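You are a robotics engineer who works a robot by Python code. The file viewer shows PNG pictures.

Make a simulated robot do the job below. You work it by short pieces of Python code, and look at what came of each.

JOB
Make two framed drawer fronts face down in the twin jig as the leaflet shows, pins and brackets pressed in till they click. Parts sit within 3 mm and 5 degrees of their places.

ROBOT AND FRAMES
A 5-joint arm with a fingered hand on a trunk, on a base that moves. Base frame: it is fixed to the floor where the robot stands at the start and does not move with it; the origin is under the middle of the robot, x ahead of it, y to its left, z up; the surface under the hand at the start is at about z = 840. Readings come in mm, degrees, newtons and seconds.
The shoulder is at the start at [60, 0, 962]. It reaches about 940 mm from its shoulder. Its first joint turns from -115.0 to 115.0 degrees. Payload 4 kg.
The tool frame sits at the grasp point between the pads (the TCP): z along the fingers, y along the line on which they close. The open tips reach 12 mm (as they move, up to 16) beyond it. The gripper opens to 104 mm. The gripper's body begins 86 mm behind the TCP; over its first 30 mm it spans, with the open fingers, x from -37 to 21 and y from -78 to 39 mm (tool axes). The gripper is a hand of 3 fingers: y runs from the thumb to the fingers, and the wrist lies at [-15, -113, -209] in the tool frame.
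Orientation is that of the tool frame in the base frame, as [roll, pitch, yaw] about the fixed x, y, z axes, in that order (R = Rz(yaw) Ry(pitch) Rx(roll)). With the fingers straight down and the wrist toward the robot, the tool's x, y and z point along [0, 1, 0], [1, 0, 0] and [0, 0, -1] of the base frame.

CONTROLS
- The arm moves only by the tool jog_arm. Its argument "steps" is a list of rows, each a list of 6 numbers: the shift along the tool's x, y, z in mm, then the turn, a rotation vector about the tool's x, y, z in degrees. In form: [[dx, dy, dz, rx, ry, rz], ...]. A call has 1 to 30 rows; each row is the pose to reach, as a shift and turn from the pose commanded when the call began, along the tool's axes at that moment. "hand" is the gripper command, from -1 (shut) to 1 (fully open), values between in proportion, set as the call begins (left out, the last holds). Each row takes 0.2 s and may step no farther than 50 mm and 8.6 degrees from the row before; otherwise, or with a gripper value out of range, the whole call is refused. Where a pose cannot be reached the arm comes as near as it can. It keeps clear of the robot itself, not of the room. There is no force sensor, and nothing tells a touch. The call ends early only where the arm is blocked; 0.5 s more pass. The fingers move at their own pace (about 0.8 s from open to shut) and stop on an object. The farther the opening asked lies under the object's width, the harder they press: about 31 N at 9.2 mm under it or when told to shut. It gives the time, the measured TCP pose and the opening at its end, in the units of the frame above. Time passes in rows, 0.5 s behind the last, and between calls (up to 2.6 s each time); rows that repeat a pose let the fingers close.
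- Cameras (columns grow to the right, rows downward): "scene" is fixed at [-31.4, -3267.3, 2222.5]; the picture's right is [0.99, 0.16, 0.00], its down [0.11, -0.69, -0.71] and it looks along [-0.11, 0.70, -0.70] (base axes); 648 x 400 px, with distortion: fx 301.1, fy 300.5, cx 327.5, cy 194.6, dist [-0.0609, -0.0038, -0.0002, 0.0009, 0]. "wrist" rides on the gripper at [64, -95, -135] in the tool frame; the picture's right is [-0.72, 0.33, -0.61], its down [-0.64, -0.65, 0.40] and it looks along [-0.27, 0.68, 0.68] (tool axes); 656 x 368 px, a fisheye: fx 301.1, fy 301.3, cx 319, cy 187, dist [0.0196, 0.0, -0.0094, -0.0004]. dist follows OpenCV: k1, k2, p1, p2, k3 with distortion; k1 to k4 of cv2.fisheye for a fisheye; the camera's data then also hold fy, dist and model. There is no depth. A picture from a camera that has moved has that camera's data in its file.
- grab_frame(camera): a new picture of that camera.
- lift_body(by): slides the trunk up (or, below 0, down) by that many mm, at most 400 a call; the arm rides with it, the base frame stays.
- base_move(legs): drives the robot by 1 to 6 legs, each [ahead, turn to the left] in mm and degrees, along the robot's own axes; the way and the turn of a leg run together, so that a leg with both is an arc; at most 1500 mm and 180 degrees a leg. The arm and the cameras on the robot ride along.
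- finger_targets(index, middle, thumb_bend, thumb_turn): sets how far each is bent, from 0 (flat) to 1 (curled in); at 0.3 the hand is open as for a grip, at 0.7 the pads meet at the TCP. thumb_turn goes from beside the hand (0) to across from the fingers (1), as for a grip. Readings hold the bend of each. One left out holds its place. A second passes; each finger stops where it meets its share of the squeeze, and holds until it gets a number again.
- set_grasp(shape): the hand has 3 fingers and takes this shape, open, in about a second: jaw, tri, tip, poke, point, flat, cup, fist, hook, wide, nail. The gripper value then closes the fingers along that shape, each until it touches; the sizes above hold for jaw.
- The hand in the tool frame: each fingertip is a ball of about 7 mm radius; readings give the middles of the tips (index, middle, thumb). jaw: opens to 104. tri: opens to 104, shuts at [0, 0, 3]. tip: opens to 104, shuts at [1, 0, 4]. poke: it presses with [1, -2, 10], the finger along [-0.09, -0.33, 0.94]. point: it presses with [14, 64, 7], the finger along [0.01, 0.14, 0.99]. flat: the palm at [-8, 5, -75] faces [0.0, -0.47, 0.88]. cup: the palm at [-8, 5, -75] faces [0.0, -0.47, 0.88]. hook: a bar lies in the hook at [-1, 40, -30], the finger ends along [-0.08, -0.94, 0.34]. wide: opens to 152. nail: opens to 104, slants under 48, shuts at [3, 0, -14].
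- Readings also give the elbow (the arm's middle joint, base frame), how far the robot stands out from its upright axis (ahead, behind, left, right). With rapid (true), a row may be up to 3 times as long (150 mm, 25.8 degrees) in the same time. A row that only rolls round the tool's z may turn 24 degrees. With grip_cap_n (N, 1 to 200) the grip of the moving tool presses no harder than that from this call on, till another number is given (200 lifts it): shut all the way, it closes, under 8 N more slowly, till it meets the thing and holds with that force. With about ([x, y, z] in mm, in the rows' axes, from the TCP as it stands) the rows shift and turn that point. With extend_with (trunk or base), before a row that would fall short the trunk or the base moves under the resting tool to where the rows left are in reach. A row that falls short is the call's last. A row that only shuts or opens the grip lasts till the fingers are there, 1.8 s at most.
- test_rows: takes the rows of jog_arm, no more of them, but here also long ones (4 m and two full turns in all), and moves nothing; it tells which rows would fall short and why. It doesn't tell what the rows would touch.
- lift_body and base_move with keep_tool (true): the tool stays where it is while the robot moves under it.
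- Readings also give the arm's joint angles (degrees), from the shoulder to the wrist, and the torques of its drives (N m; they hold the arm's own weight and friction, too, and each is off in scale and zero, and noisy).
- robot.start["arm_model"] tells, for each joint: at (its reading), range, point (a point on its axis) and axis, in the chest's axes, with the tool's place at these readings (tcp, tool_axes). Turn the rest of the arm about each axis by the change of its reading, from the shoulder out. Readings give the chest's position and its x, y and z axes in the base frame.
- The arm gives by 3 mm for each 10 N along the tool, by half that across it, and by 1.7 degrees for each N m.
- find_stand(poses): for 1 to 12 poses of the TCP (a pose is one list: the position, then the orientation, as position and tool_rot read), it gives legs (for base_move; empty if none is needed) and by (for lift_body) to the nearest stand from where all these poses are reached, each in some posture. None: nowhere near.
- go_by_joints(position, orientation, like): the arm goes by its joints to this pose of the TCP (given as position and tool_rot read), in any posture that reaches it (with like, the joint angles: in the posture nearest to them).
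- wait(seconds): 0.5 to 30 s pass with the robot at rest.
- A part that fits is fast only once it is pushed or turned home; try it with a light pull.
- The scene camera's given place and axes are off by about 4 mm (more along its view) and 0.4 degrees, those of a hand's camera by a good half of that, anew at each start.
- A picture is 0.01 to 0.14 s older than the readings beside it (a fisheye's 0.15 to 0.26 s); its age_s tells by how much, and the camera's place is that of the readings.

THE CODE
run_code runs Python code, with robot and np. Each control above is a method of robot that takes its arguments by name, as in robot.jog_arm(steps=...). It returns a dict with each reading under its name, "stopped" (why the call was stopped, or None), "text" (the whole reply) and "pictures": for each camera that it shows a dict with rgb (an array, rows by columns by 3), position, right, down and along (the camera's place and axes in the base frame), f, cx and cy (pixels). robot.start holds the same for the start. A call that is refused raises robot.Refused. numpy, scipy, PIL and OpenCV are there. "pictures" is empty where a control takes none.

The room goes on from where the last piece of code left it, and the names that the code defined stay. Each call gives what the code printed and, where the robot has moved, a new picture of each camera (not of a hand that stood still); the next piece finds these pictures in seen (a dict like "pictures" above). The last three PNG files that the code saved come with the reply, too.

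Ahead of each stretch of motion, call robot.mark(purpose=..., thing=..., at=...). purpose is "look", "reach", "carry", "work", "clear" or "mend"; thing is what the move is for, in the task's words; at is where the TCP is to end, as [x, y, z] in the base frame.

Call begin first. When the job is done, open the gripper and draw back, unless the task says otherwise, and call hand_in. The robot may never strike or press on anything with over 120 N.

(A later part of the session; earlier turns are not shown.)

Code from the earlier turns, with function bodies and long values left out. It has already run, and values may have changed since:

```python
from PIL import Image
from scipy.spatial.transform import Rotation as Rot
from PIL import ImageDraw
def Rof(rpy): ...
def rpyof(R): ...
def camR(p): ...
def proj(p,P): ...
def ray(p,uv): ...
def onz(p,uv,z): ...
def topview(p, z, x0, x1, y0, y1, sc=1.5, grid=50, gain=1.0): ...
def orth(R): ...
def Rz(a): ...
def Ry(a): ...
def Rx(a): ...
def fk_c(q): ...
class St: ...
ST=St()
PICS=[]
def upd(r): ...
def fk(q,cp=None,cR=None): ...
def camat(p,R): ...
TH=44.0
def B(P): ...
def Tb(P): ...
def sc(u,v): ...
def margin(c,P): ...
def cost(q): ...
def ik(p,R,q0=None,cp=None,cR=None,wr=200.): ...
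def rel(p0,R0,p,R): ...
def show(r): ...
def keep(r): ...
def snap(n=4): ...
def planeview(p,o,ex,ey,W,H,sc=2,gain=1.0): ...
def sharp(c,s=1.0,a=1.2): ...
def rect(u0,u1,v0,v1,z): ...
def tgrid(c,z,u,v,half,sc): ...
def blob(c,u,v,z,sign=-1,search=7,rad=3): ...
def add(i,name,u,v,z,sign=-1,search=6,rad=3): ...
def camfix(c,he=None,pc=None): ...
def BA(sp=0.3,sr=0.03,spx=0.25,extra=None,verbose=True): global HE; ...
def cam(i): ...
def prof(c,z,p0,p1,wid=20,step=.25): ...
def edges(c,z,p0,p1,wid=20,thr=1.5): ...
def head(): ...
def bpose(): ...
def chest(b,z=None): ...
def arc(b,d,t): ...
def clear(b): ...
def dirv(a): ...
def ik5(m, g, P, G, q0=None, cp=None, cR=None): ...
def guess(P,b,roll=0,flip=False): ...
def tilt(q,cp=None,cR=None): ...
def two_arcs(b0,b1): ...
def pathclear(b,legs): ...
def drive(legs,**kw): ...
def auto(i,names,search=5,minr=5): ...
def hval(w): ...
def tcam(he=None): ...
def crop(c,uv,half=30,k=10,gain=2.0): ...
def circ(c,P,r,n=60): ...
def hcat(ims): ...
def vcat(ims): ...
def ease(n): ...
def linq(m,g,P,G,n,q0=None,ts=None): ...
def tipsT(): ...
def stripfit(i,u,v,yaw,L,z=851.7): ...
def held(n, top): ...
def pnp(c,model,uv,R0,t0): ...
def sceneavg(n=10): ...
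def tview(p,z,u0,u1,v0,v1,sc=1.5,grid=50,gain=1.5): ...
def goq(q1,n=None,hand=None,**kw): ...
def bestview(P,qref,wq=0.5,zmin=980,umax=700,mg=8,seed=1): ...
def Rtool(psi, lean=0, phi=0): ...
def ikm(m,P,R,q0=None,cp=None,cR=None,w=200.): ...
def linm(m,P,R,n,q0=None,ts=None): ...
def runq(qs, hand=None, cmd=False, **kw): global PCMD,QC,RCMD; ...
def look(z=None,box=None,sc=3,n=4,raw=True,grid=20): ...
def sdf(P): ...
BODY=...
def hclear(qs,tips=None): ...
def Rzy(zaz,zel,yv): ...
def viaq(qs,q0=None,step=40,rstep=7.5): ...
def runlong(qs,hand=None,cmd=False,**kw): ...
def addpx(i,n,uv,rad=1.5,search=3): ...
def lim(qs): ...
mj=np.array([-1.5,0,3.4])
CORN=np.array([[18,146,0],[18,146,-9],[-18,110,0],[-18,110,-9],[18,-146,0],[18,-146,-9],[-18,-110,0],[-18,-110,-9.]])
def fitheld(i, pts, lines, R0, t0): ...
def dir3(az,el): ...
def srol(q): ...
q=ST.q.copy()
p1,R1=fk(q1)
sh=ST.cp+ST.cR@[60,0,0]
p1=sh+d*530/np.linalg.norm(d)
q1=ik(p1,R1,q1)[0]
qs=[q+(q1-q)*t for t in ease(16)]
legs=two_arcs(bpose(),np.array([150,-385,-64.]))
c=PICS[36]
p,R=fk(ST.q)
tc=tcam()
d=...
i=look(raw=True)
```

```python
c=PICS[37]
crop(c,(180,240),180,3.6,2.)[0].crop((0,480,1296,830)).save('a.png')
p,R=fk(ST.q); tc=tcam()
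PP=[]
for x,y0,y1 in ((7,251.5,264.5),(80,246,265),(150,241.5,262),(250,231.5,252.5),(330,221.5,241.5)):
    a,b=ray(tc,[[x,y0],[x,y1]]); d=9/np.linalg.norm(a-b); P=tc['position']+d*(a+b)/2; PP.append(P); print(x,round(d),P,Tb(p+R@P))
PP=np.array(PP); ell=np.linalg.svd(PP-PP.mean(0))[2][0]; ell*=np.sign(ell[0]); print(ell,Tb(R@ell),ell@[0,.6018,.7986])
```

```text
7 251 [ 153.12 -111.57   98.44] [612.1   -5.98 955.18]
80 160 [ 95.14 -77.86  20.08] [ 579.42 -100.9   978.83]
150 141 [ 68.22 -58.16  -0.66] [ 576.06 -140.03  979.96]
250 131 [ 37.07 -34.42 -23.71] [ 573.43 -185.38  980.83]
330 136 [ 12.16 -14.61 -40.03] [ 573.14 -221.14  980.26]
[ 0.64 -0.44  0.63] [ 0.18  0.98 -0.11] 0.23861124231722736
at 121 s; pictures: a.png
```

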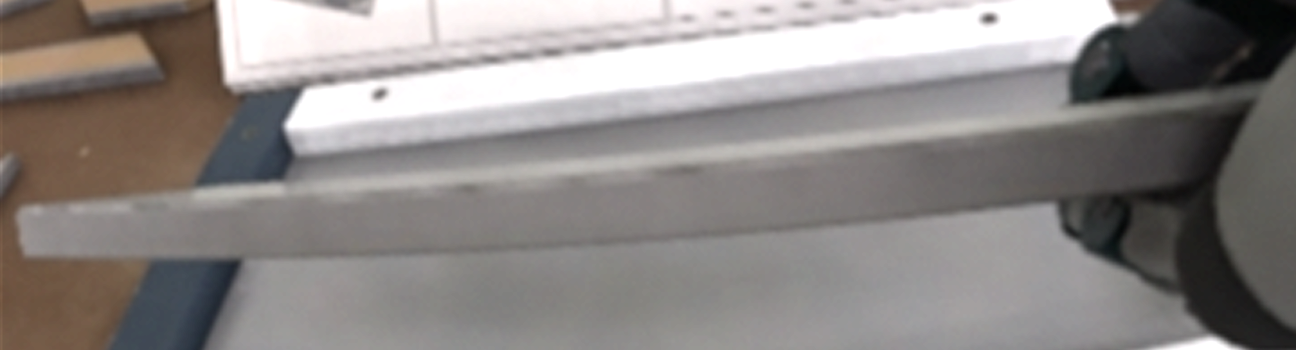

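```python
ell=R.T@dir3(86,-2); print(ell@[0,.6018,.7986])
out=R.T@B([-.73,0,.68])
for az in (88,84,80,76):
    q,e=ik5(mj,ell,B([540,-158,880]),dir3(az,0)); o=Tb(fk(q)[1]@out); print(az,q,round(e,2),np.degrees(np.arctan2(o[2],o[0])),hclear([q]))
```

```text
0.10784344240318805
88 [-99.75  24.99 131.3   -9.87  56.44] 0.0 104.08539201084297 [(7, 9)]
84 [-99.68  25.62 125.28   4.78  60.92] 0.0 94.87636070176939 [(8, 9)]
80 [-99.63  26.52 121.86  12.42  65.17] 0.0 89.8562097048895 [(9, 9)]
76 [-99.62  27.21 119.78  17.07  69.35] 0.0 86.76444012936587 [(9, 9)]
at 121 s; pictures: none, as the robot has not moved
```

```python
q,e=ik5(mj,ell,B([535,-160,890]),dir3(88,2)); q0=ST.q.copy()
qs=[q0+(q-q0)*t for t in ease(9)]; print(hclear(qs))
r=runq(qs); i=look()
```

```text
[(68, 9), (62, 9), (54, 9), (45, 9), (36, 9), (28, 9), (22, 9), (18, 9), (16, 9)]
t 123.5 stop None T [ 534.36 -161.25  893.3 ] rpy [-170.8, -35.1, 95.8] w 0.0 q [-99.6  24.1 138.6 -26.3  56.3] tau [ -0.66 -11.84  -4.53  -0.98   0.02] base [ 205.5 -102.5  -46.4] cz 1101.4
   off target [-1.37  0.24 -0.5 ] [ 0.01 -0.07  0.15  0.08 -0.18]
pic 38
at 123 s; pictures: scene, wrist, a.png
```

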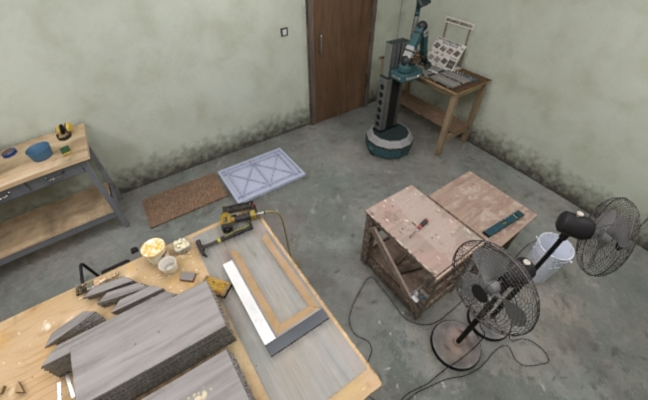

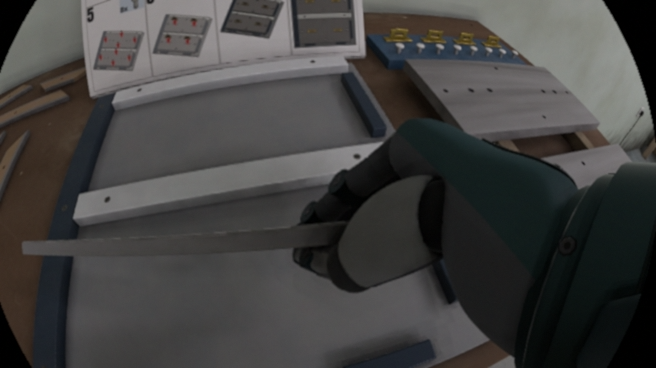

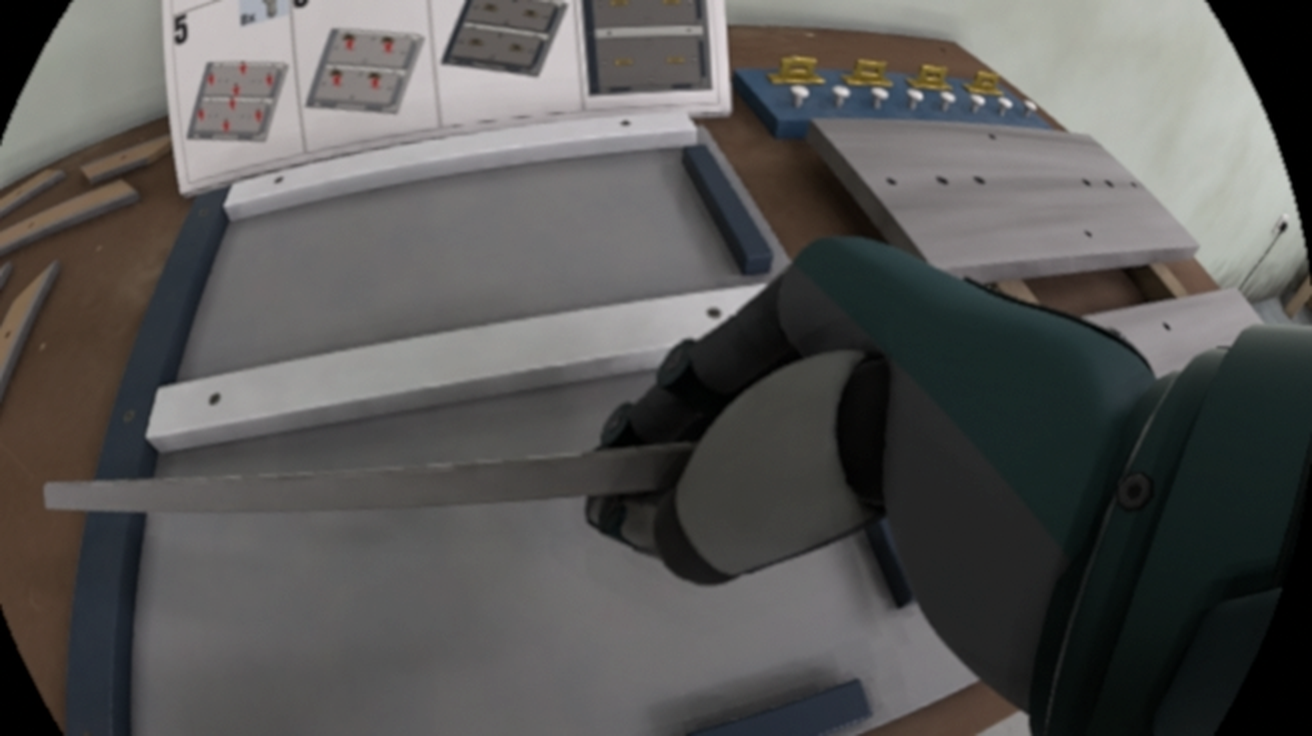

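```python
c=PICS[38]; p,R=fk(ST.q); tc=tcam()
def colspan(c,x,y0,y1):
    g=c['rgb'].astype(float)[:,x-2:x+3].mean((1,2)); from scipy.interpolate import CubicSpline
    f=CubicSpline(np.arange(len(g)),g); out=[]
    for y in (y0,y1):
        yy=np.arange(y-2.5,y+2.5,.05); out.append(yy[np.abs(f(yy,1)).argmax()])
    return out
PP=[]
for x,y0,y1 in ((26,241,254),(60,240,256),(110,238.5,256),(150,236.5,255.5),(200,234,253.5),(250,230.5,251),(330,222,244)):
    y0,y1=colspan(c,x,y0,y1)
    a,b=ray(tc,[[x,y0],[x,y1]]); d=9/np.linalg.norm(a-b); P=tc['position']+d*(a+b)/2; PP.append(P); print(x,y0.round(1),y1.round(1),round(d),Tb(p+R@P))
print(Tb(cam(38)['position']),tipsT())
auto(38,['mL','mR','fL','fR','pfL','pfb1','pfb2'])
```

```text
26 240.6 253.9 240 [548.43  31.99 914.53]
60 239.4 255.4 193 [536.34 -17.7  927.98]
110 237.4 256.4 156 [526.38 -62.01 938.09]
150 237.2 255.6 157 [529.42 -79.58 928.38]
200 234.7 254.4 142 [ 523.93 -107.39  932.89]
250 230.8 250.7 138 [ 522.37 -130.61  931.98]
330 221.7 243.7 123 [ 512.43 -164.29  945.13]
[ 458.04 -142.67 1053.77] [[ 539.93 -155.98  892.57]
 [ 530.84 -166.85  884.21]
 [ 529.81 -158.89  892.24]]
mL [-0.97 -1.46] 31.5 | mR [-0.06 -0.83] 34.7 | fL [-3.1  -1.88] 23.7 | fR [-1.11 -0.07] 26.8 | pfL [ 1.22 -0.16] 20.4 | pfb1 [ 1.28 -0.72] 21.2 | pfb2 [ 1.3  -0.89] 20.0 |
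at 123 s; pictures: none, as the robot has not moved
```

```python
def onx(uv,x):
    tc=tcam(); r=ray(tc,np.array(uv)/2-.25)[0]; return tc['position']+r*(x-tc['position'][0])/r[0]
print(onx((613,425),14),onx((675,365),15),onx((800,300),16),onx((608,505),9),onx((685,555),12))
JB=[(429,1050,-725,485,780,840.8),(447,820,-284,76,840,845.6),(447,820,45,76,840,860.5),(612,642,-267,45,840,860.5),(787,818,-267,45,840,860.5),
    (484,597,-267,-251,840,860.5),(660,773,-267,-251,840,860.5),(450,466,-226,-166,840,860.5),(450,466,-45,17,840,860.5)]
BOX=JB+[(430,765,-645,-336,840,879),(785,880,-620,-325,840,897)]
KN=np.array([[7,2,3,7.5],[-11,2,2,7.5],[-1,-2,0,8],[6,15,-12,9],[-11,15,-12,9],[6,31,-37,10],[-11,31,-37,10],[6,32,-75,12],[-11,32,-75,12],[0,-16,-18,10]],float)
def kclear(q,K=KN):
    S=np.r_[BODY[:6],K]; p,R=fk(q); d=sdf(p+S[:,:3]@R.T)-S[:,3]; return d.round()
p,R=fk(ST.q); lw=dir3(84,-3)
for a in (10,20,30,40,48):
    R2=Rot.from_rotvec(lw*np.radians(a)).as_matrix()@R
    q,e,er=ikm(mj,B([520,-158,866]),R2); l2=Tb(fk(q)[1]@R.T@lw)
    print(a,q,er,'axis az/el',np.degrees(np.arctan2(l2[1],l2[0])).round(),np.degrees(np.arcsin(l2[2])).round(),kclear(q),Tb(fk(q)[1][:,1]))
```

```text
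[14.   11.47 -8.21] [ 15.    22.17 -31.86] [ 16.    13.18 -78.29] [  9.   -16.99 -17.06] [ 12.   -43.93 -60.48]
10 [-100.04   25.71  135.29  -15.     58.69] [-0.72 -0.97 -0.8 ] axis az/el 83.0 -4.0 [152.  66.  49.  80. 114. 167.  17.   9.  16.  24.  16.  40.  31.  64.  52.  33.] [ 0.78 -0.56 -0.27]
20 [-100.02   25.8   129.06    0.69   60.42] [-1.92 -2.59 -1.44] axis az/el 82.0 -6.0 [161.  75.  49.  89. 126. 180.  16.  10.  16.  21.  15.  36.  29.  61.  51.  35.] [ 0.71 -0.58 -0.38]
30 [-100.     27.69  121.92   15.46   61.8 ] [-3.38 -4.56 -1.49] axis az/el 82.0 -8.0 [170.  80.  48.  98. 136. 192.  14.  11.  16.  19.  15.  31.  27.  57.  49.  37.] [ 0.63 -0.61 -0.48]
40 [-99.99  31.05 114.02  29.5   62.79] [-4.98 -6.72 -0.79] axis az/el 83.0 -11.0 [157.  81.  46. 107. 146. 201.  13.  12.  16.  16.  15.  27.  25.  53.  46.  37.] [ 0.53 -0.63 -0.56]
48 [-99.98  34.61 107.22  40.36  63.28] [-6.26 -8.44  0.4 ] axis az/el 84.0 -13.0 [145.  80.  43. 112. 147. 204.  12.  13.  16.  14.  15.  23.  23.  49.  44.  37.] [ 0.45 -0.65 -0.62]
at 123 s; pictures: none, as the robot has not moved
```

```python
R2=Rot.from_rotvec(lw*np.radians(45)).as_matrix()@R
qs=linm(mj,B([520,-158,863]),R2,12)
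r=runq(qs); print(tipsT()); i=look()
```

```text
t 126.4 stop None T [ 523.92 -158.82  865.4 ] rpy [-143.3, -0.7, 80.4] w 0.0 q [-100.    33.5  109.9   35.6   63.1] tau [ -0.81 -15.25  -5.44  -0.35   0.05] base [ 205.5 -102.5  -46.4] cz 1101.4
   off target [0.91 0.31 0.17] [-0.02 -0.07  0.08 -0.34 -0.03]
[[ 527.89 -154.61  860.8 ]
 [ 514.81 -164.54  861.87]
 [ 519.71 -155.78  865.83]]
pic 39
at 126 s; pictures: scene, wrist, a.png
```

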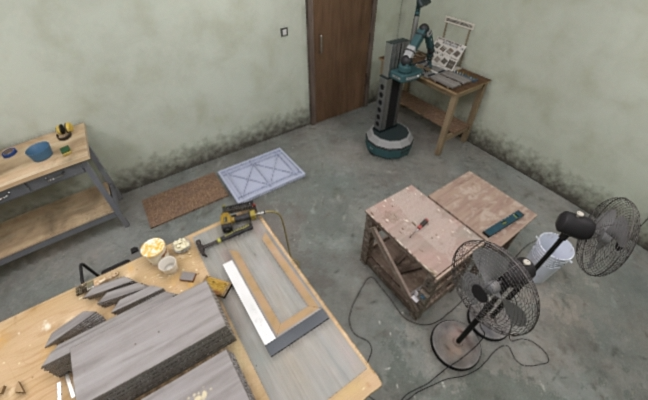

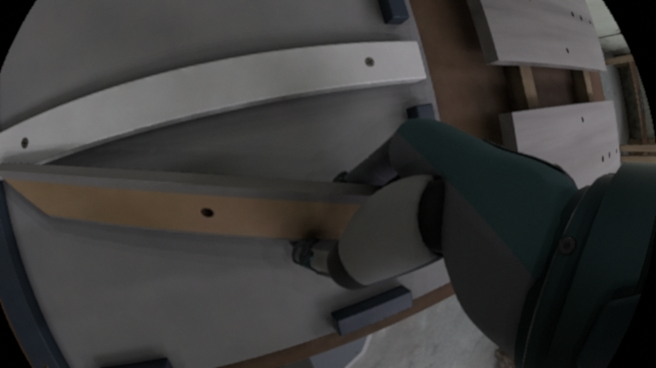

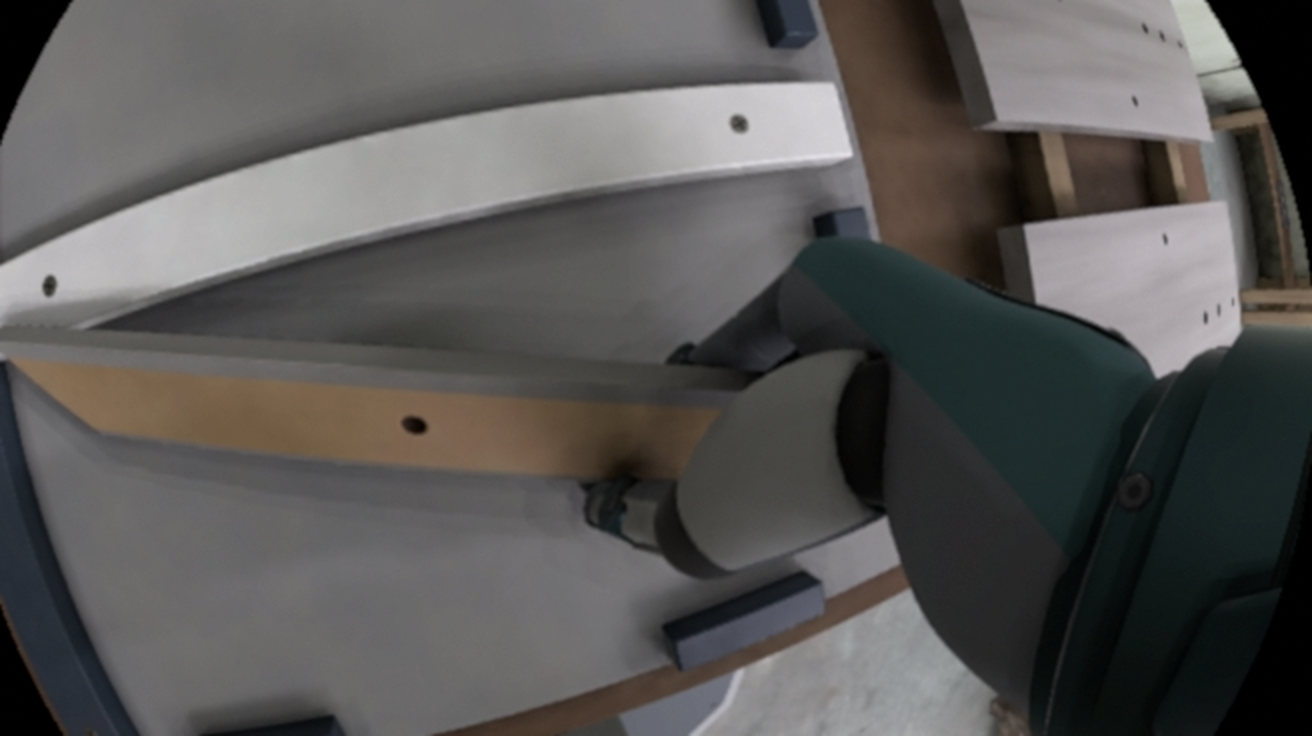

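```python
t,Rs,e=fitheld(39,[([-18,110,0],(101,432)),([0,0,0],(414,425))],
   [([18,146,0],[18,-146,0],[(20,341),(300,366),(700,392)]),([-18,110,0],[-18,-110,0],[(300,458),(560,477)]),([18,146,0],[-18,110,0],[(30,375)])],Rz(TH-10)@Ry(-50),B([545,-105,875]))
print(Tb(t),e,'axis',Tb(Rs[:,1]),'outer',Tb(Rs[:,0])); print('tips in strip frame',(B(tipsT())-t)@Rs); print(Tb(t+CORN@Rs.T))
def overlay(i,t,Rs,L=146,name='a.png'):
    c=cam(i); im=Image.fromarray(np.clip(c['rgb']*1.5,0,255).astype(np.uint8)).resize((1312,736),Image.LANCZOS); d=ImageDraw.Draw(im)
    pts=np.array([[18,L,0],[-18,L-36,0],[-18,36-L,0],[18,-L,0],[18,L,0.]])
    for a,b in zip(pts,pts[1:]):
        uv=proj(c,t+np.linspace(a,b,20)@Rs.T)*2+.5; d.line([tuple(x) for x in uv if x[0]>-1e3],fill=(255,0,0))
    im.save(name)
overlay(39,t,Rs)
```

```text
[ 558.   -107.76  876.78] [ 0.2   0.16 -0.02 -0.26 -0.28  0.73 -0.46  0.26 -0.22 -0.35] axis [ 0.3   0.95 -0.11] outer [ 0.75 -0.16  0.64]
tips in strip frame [[-25.31 -51.62  -7.16]
 [-32.87 -65.03  -1.35]
 [-28.06 -55.7    1.16]]
[[ 614.77   27.88  872.29]
 [ 620.06   25.43  865.44]
 [ 577.03   -0.49  853.22]
 [ 582.33   -2.93  846.37]
 [ 528.31 -249.19  904.28]
 [ 533.6  -251.63  897.43]
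 [ 511.89 -209.24  877.33]
 [ 517.19 -211.68  870.48]]
at 126 s; pictures: a.png
```

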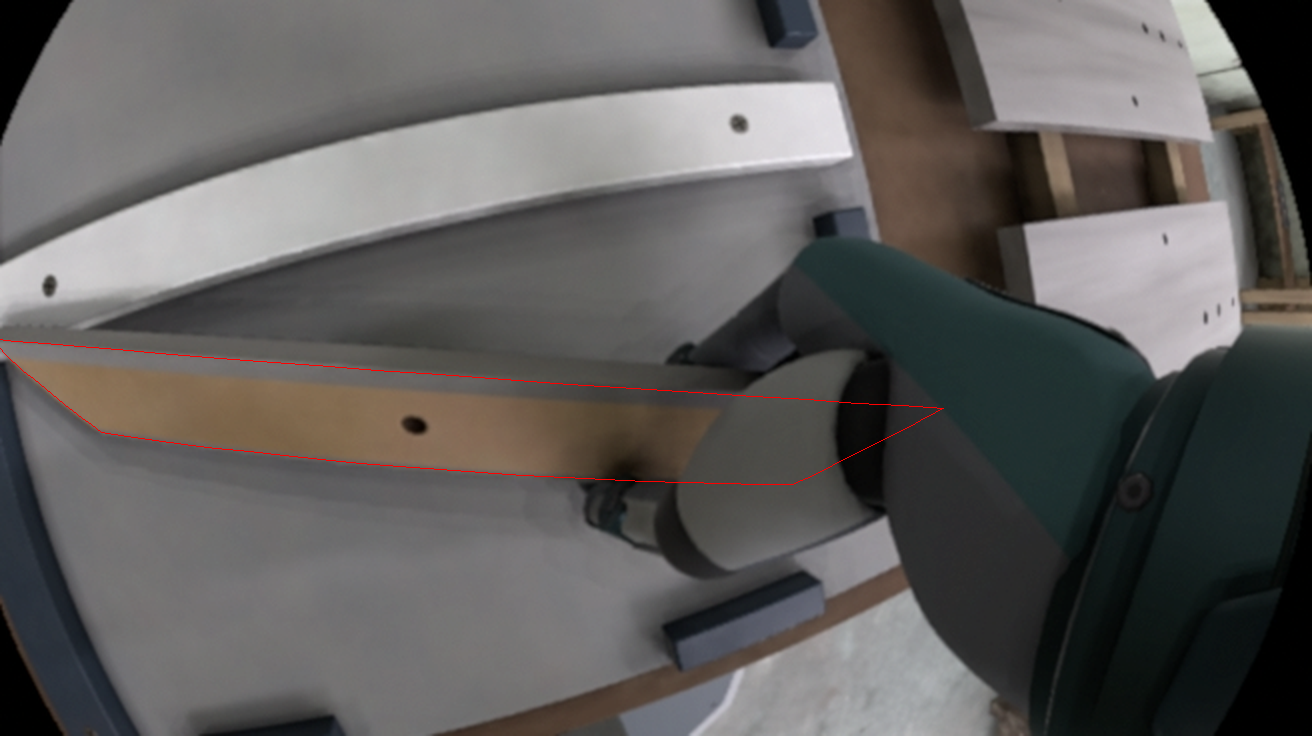

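```python
robot.mark(purpose='clear',thing='long strip, far side of the near bay',at=[float(x) for x in B([540,-160,900])])
p,R2=fk(ST.q); lw=dir3(76,0)
def mfw(w): return np.array([-2.5,w/2+7,3.3])
R3=Rot.from_rotvec(lw*np.radians(-18)).as_matrix()@R2
qs=linm(mfw(36),B([533,-170,858]),R3,6)
print([kclear(q,KN+[0,18,0,0])[6:10] for q in qs])
r=runq(qs,hand=hval(30)); print(tipsT()); i=look()
```

```text
[array([-1., -0.,  3.,  2.]), array([2., 1., 5., 5.]), array([4., 3., 7., 8.]), array([ 7.,  4.,  9., 11.]), array([ 9.,  6., 11., 14.]), array([10.,  6., 12., 15.])]
t 127.9 stop None T [ 520.19 -155.91  874.3 ] rpy [-151.1, -15.4, 82.2] w 29.8 q [-100.5   26.3  124.2   12.2   62.8] tau [ -0.84 -12.62  -5.01  -0.64   0.07] base [ 205.5 -102.5  -46.4] cz 1101.4
   off target [ 0.04 -0.04  0.32] [ 0.    0.03 -0.18  0.39  0.39]
[[ 537.85 -162.63  861.12]
 [ 525.53 -173.77  856.52]
 [ 503.95 -139.71  881.45]]
pic 40
at 128 s; pictures: scene, wrist, a.png
```

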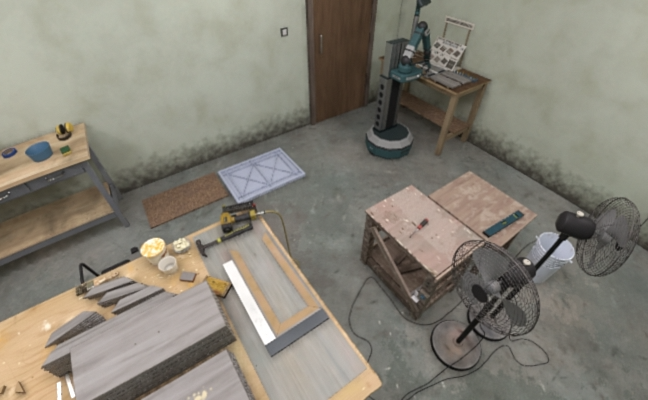

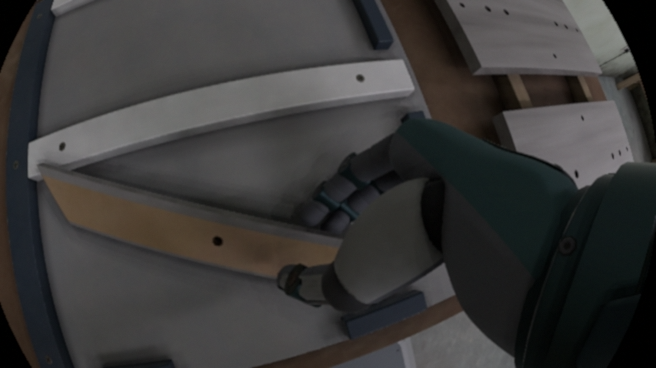

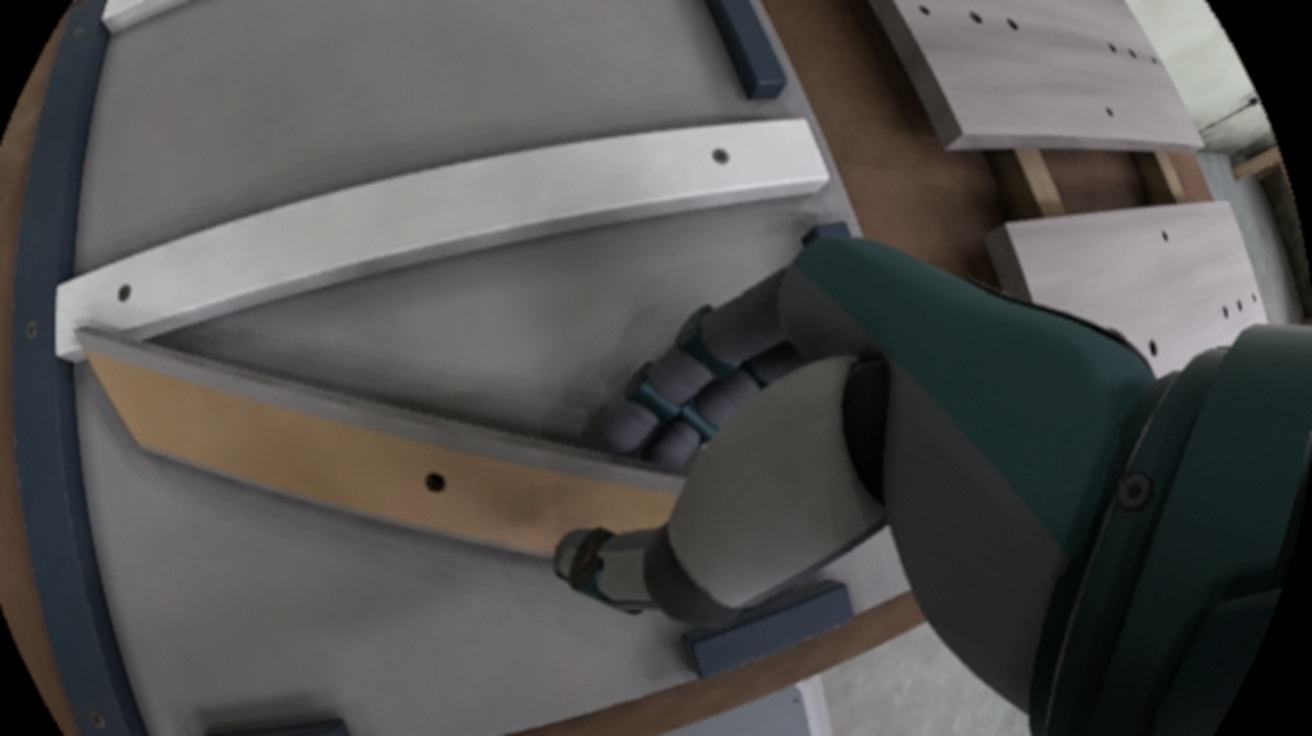

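```python
t,Rs,e=fitheld(40,[([-18,110,0],(142,447)),([0,0,0],(435,482)),([18,146,0],(77,332))],
   [([18,146,0],[18,-146,0],[(300,399),(660,476)]),([-18,110,0],[-18,-110,0],[(300,498),(540,553)])],Rz(TH-20)@Ry(-20),B([545,-105,860]))
print(Tb(t),e,'axis',Tb(Rs[:,1]),'outer',Tb(Rs[:,0])); print('tips in strip frame',(B(tipsT())-t)@Rs); print(Tb(t+CORN@Rs.T)); overlay(40,t,Rs)
tview(cam(40),858,430,680,-300,90,3.4,grid=20).save('b.png')
```

```text
[ 536.08 -100.4   852.18] [ 1.06  1.46 -0.59 -0.02 -0.7  -0.49  1.55 -0.57 -0.03  0.04] axis [0.43 0.9  0.09] outer [ 0.8  -0.43  0.42]
tips in strip frame [[ 31.72 -54.3    0.42]
 [ 24.68 -70.03   0.19]
 [  3.45 -46.53  35.46]]
[[ 613.42   23.01  872.85]
 [ 617.18   22.01  864.73]
 [ 569.11    6.03  854.4 ]
 [ 572.87    5.03  846.28]
 [ 487.51 -239.15  846.74]
 [ 491.28 -240.15  838.62]
 [ 474.25 -191.49  834.73]
 [ 478.01 -192.49  826.61]]
at 128 s; pictures: a.png, b.png
```

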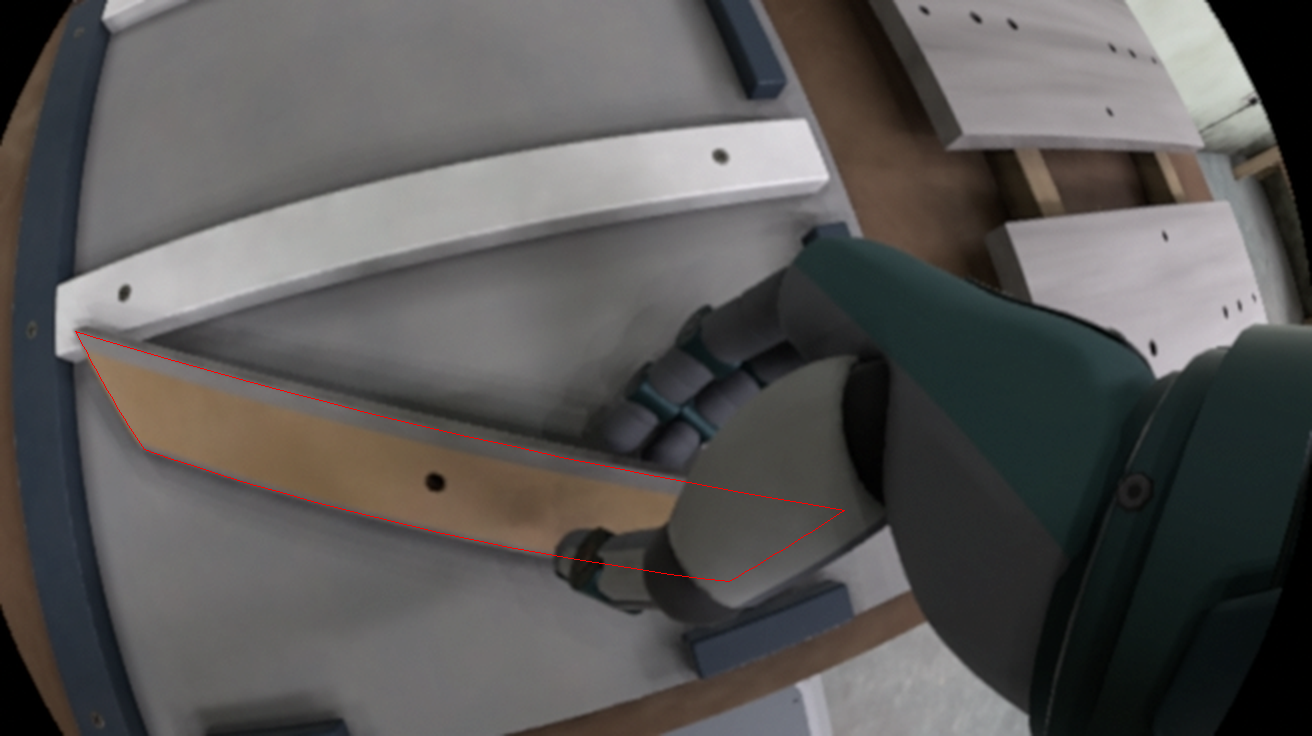

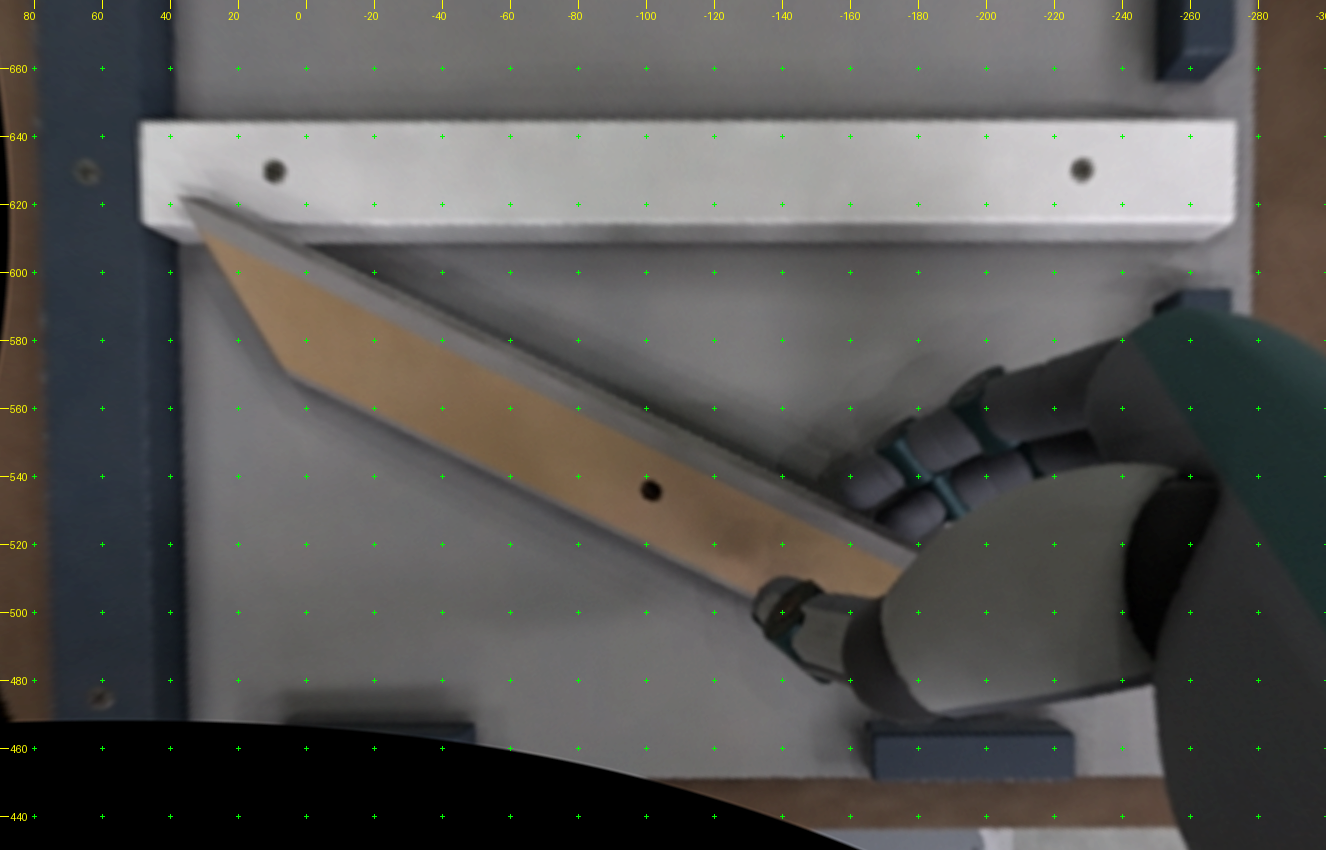

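```python
robot.mark(purpose='work',thing='long strip, far side of the near bay',at=[float(x) for x in B([525,-70,862])])
m=mfw(70); Rd=Rtool(3,14,-8)
qa=ikm(m,B([560,-150,885]),Rd)[0]; qb,e,er=ikm(m,B([586,-78,880]),Rd,qa); print(qb,er)
q2=linm(m,B([586,-78,857]),Rd,3,q0=qb); q3=linm(m,B([556,-70,856]),Rd,4,q0=q2[-1])
p,R=fk(q2[-1]); print(Tb(p+np.array([[6,42,3],[-11,42,3],[0,-43,3]])@R.T))
r=runq(linm(mfw(30),B([540,-168,885]),fk(ST.q)[1],2))
r=runq(viaq([qb])+q2+q3,hand=hval(70)); print(tipsT())
i=look(854.6,(430,680,-300,90),3.4)
```

```text
[-109.94   28.76  114.28   12.88   19.88] [0.1  0.21 0.1 ]
[[585.91 -69.62 858.47]
 [586.24 -86.46 856.11]
 [503.7  -80.11 878.29]]
t 128.7 stop None T [ 528.03 -155.28  897.2 ] rpy [-151.1, -15.2, 82.2] w 29.7 q [-100.4   23.7  122.3   16.8   62.6] tau [ -0.72 -12.17  -5.78  -0.51   0.04] base [ 205.5 -102.5  -46.4] cz 1101.4
   off target [-0.48  0.46 -0.38] [-0.05  0.02  0.01  0.07 -0.05]
t 129.7 stop None T [ 534.26 -131.27  895.4 ] rpy [-155.9, -14.8, 99.0] w 68.9 q [-103.2   25.2  120.    15.3   49.5] tau [ -0.94 -12.36  -5.74  -0.64   0.03] base [ 205.5 -102.5  -46.4] cz 1101.4
   off target [ 17.42 -60.93  27.21] [ 8.66 -3.95  0.42  8.09 27.86]
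["out of reach, approached as far as the arm can: row 3 (row 3: the arm would meet the robot's body; short by 4.0 mm and 3.0 degrees)"]
[[ 569.91 -143.79  878.71]
 [ 561.51 -156.71  873.96]
 [ 498.01 -111.31  912.72]]
pic 41
at 130 s; pictures: scene, wrist, a.png, b.png
```

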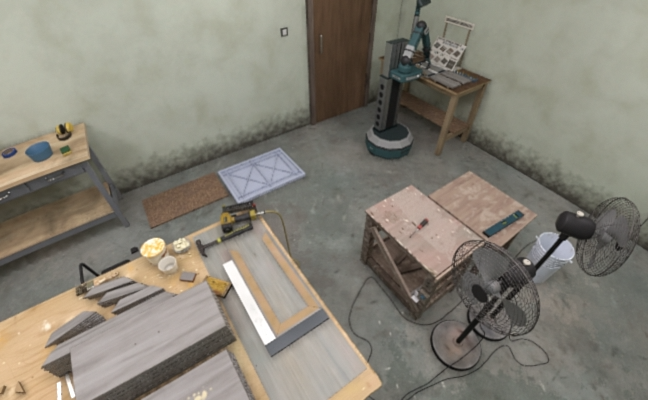

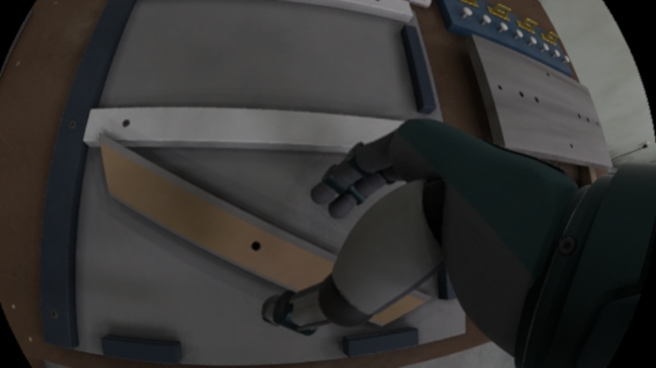

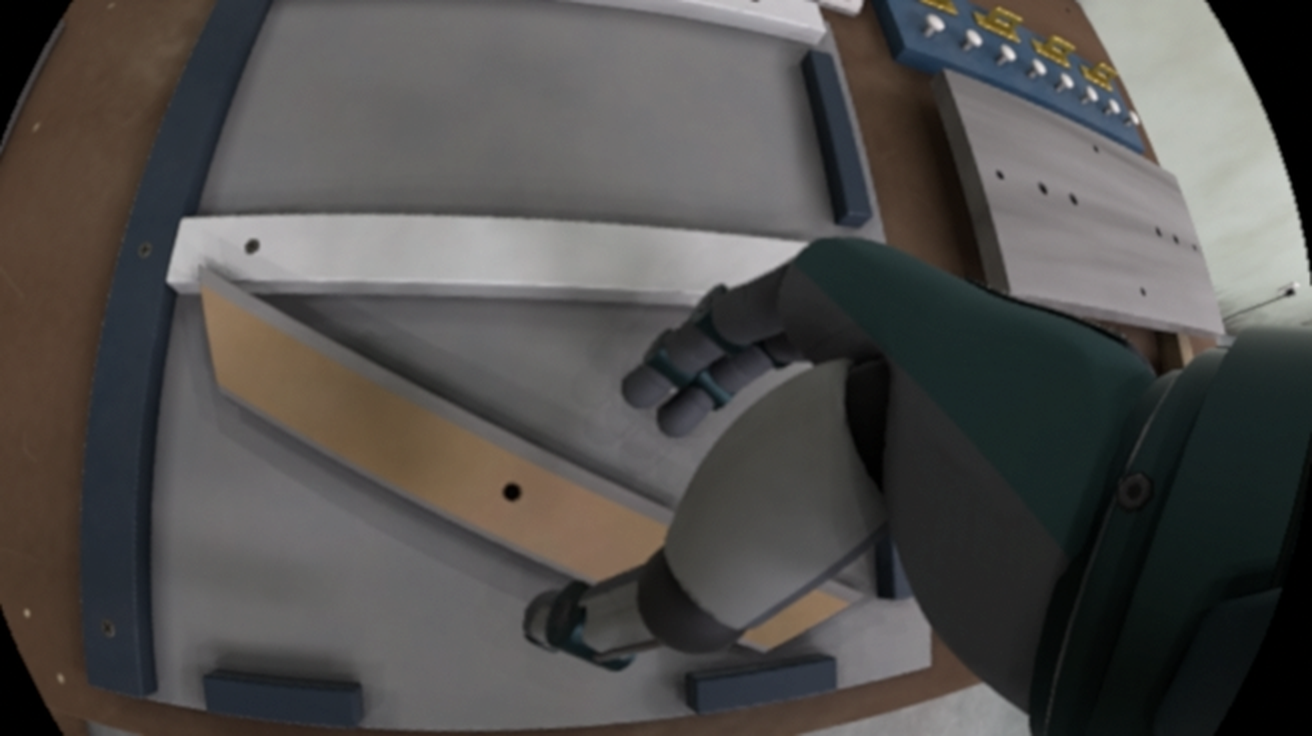

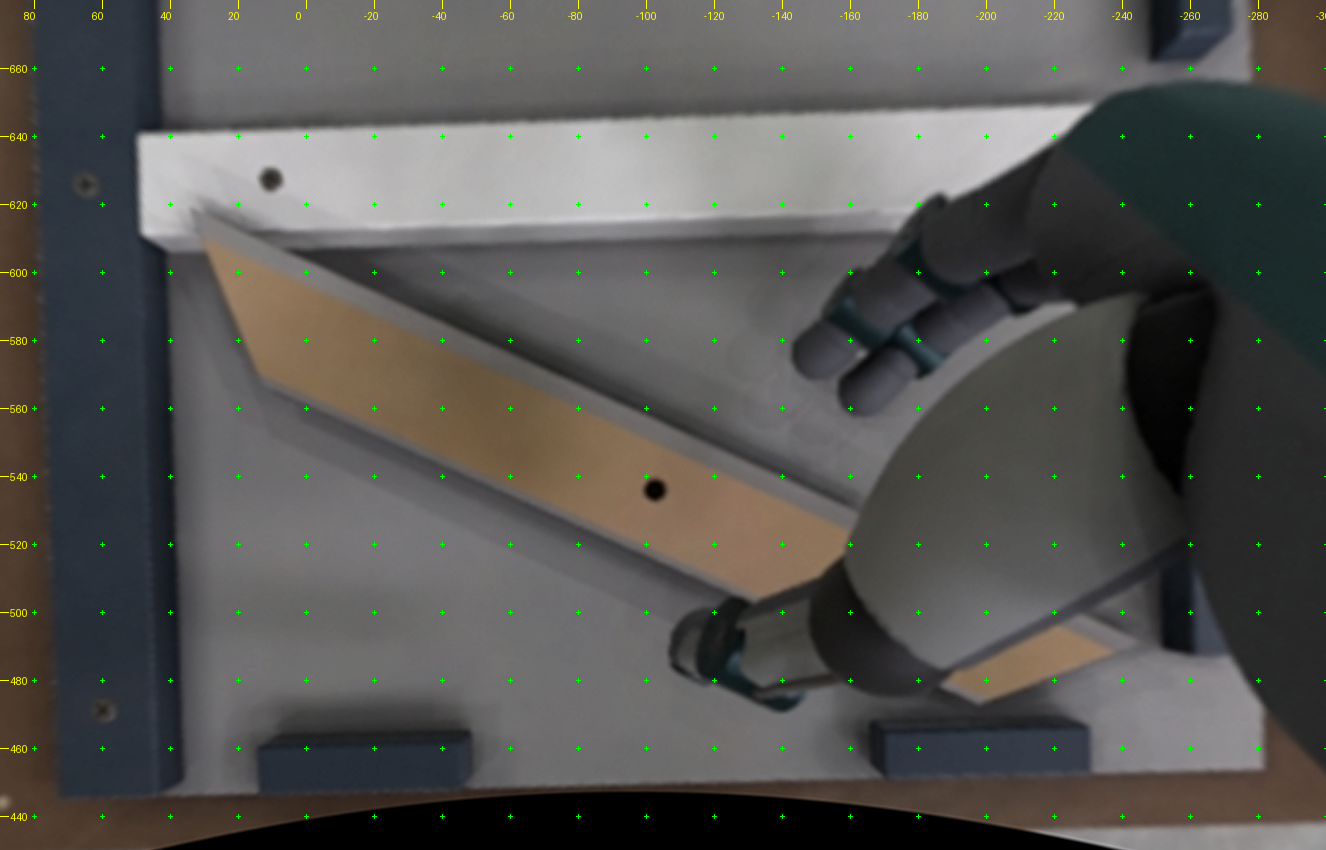

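```python
r=drive([[0,14]],keep_tool=True); print(tipsT())
qb,e,er=ikm(m,B([586,-78,882]),Rd); print(qb,er)
q2=linm(m,B([586,-78,857]),Rd,3,q0=qb); q3=linm(m,B([556,-70,856]),Rd,4,q0=q2[-1])
r=runq(viaq([qb])+q2+q3+q3[-1:]); print(tipsT())
i=look(854.6,(430,680,-300,90),3.4,raw=False)
```

```text
t 132.6 stop None T [ 533.69 -131.42  895.9 ] rpy [-156.0, -14.8, 99.2] w 68.6 q [-89.5  23.4 123.1  13.9  49.5] tau [ -0.31 -11.93  -5.6   -0.6   -0.01] base [202.3 -99.8 -32.7] cz 1101.2
planned [  74.92 -212.34  -76.52] got [  74.85 -212.41  -76.62] clear 154.07706211701668
[[ 569.19 -143.85  878.88]
 [ 560.84 -156.8   874.11]
 [ 497.12 -111.64  912.79]]
[-96.4   26.85 117.19  11.88  20.21] [0.16 0.33 0.16]
t 135.6 stop None T [517.93 -70.87 869.4 ] rpy [-165.6, -8.9, 135.2] w 68.9 q [-98.4  27.6 122.6   5.7  22.1] tau [ -0.94 -12.79  -5.14  -0.5    0.07] base [202.3 -99.8 -32.7] cz 1101.2
   off target [-0.66 -0.4  -0.39] [-0.01 -0.05  0.21 -0.21  0.06]
[[554.95 -62.29 856.53]
 [556.02 -78.09 853.48]
 [472.71 -73.55 878.67]]
pic 42
at 136 s; pictures: scene, wrist, b.png
```

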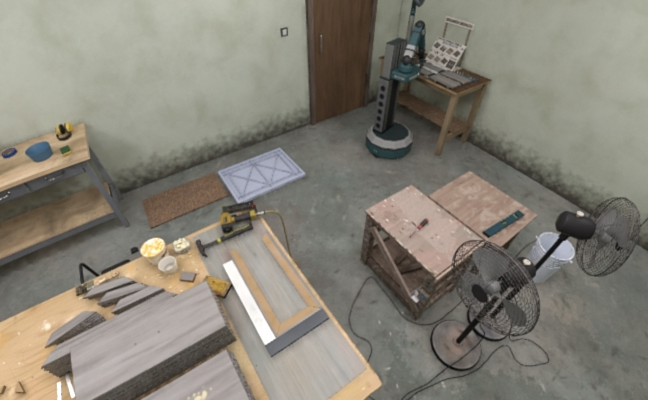

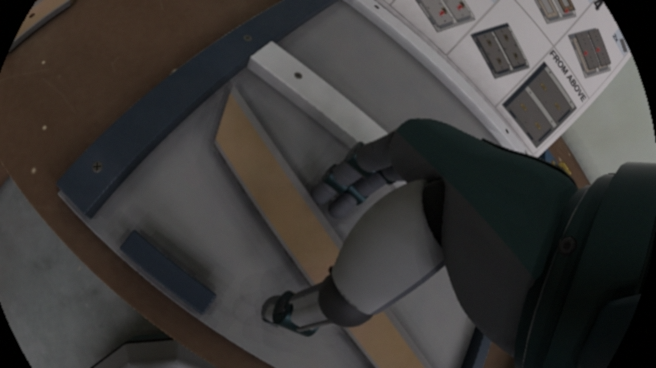

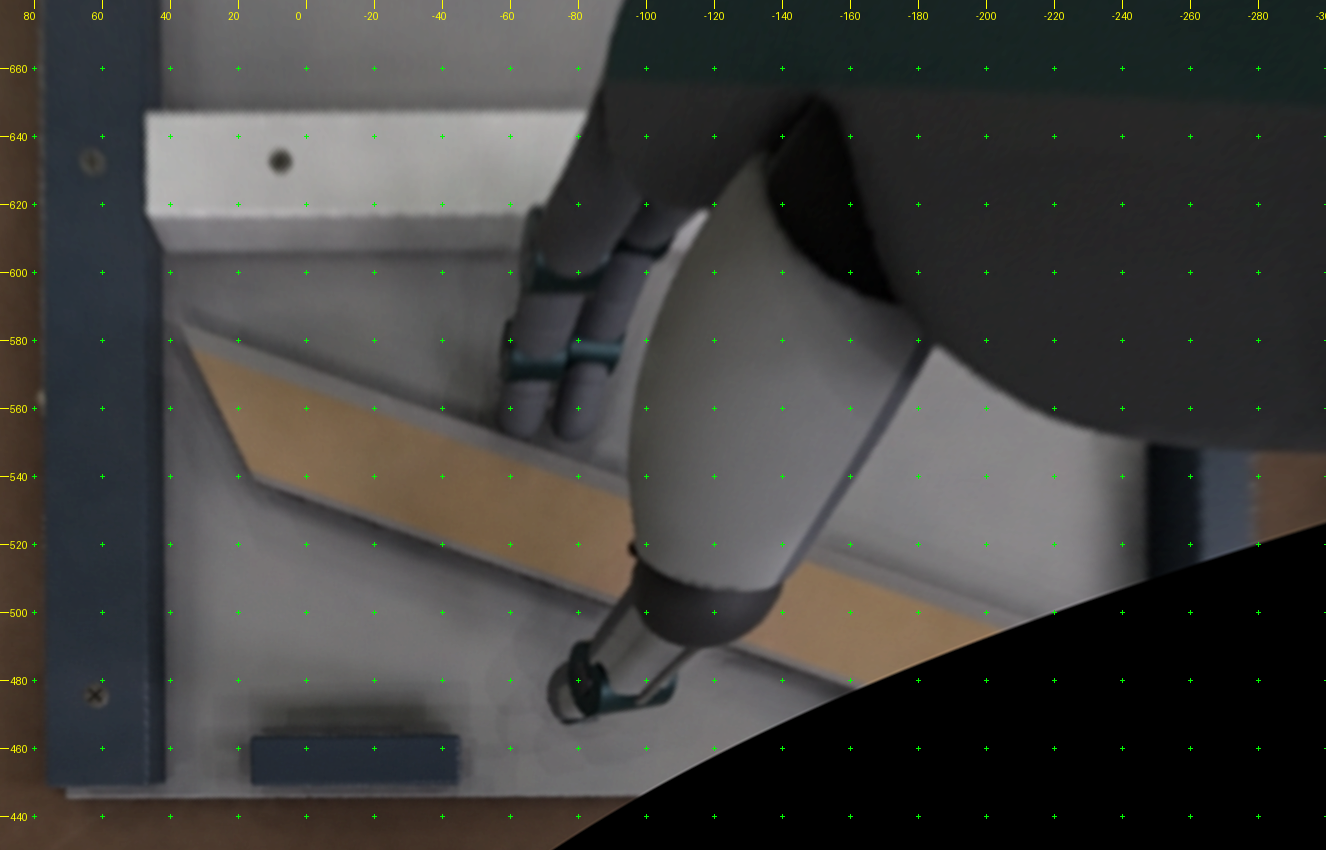

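```python
ZF=845.4
mth=np.array([0,-59.5,2.3]); Rd=Rtool(14,-11,0)
qa=linm(mfw(70),B([562,-75,882]),fk(ST.q)[1],2)
qb,e,er=ikm(mth,B([472,-132,880]),Rd); print(qb,er)
q2=linm(mth,B([472,-132,853.5]),Rd,3,q0=qb); q3=linm(mth,B([566,-125,853.5]),Rd,9,q0=q2[-1])
qs=qa+viaq([qb],q0=qa[-1])+q2+q3+q3[-1:]
r=runq(qa); r=runq(qs[2:],hand=1); print(tipsT())
i=look(854.4,(430,680,-300,90),3.4)
```

```text
[-93.91  22.43 138.79 -29.18   2.51] [0.9  1.64 1.59]
t 136.4 stop None T [524.15 -74.8  897.3 ] rpy [-165.6, -8.6, 135.4] w 68.9 q [-97.7  24.4 121.4  10.1  21.5] tau [ -0.51 -12.    -6.02  -0.59   0.01] base [202.3 -99.8 -32.7] cz 1101.2
   off target [0.62 0.78 0.68] [-0.05  0.03 -0.2   0.17  0.09]
t 140.2 stop None T [ 623.79 -110.96  867.1 ] rpy [169.1, -0.5, 148.6] w 98.3 q [-91.7  34.9 120.5 -23.4   0.7] tau [ -0.23 -14.06  -5.29  -1.01   0.05] base [202.3 -99.8 -32.7] cz 1101.2
   off target [ 1.3  -0.27  0.48] [ 0.05  0.01 -0.2   0.19 -0.14]
[[ 676.91  -91.19  875.77]
 [ 683.14 -106.5   874.92]
 [ 567.25 -124.82  854.69]]
pic 43
at 140 s; pictures: scene, wrist, a.png, b.png
```

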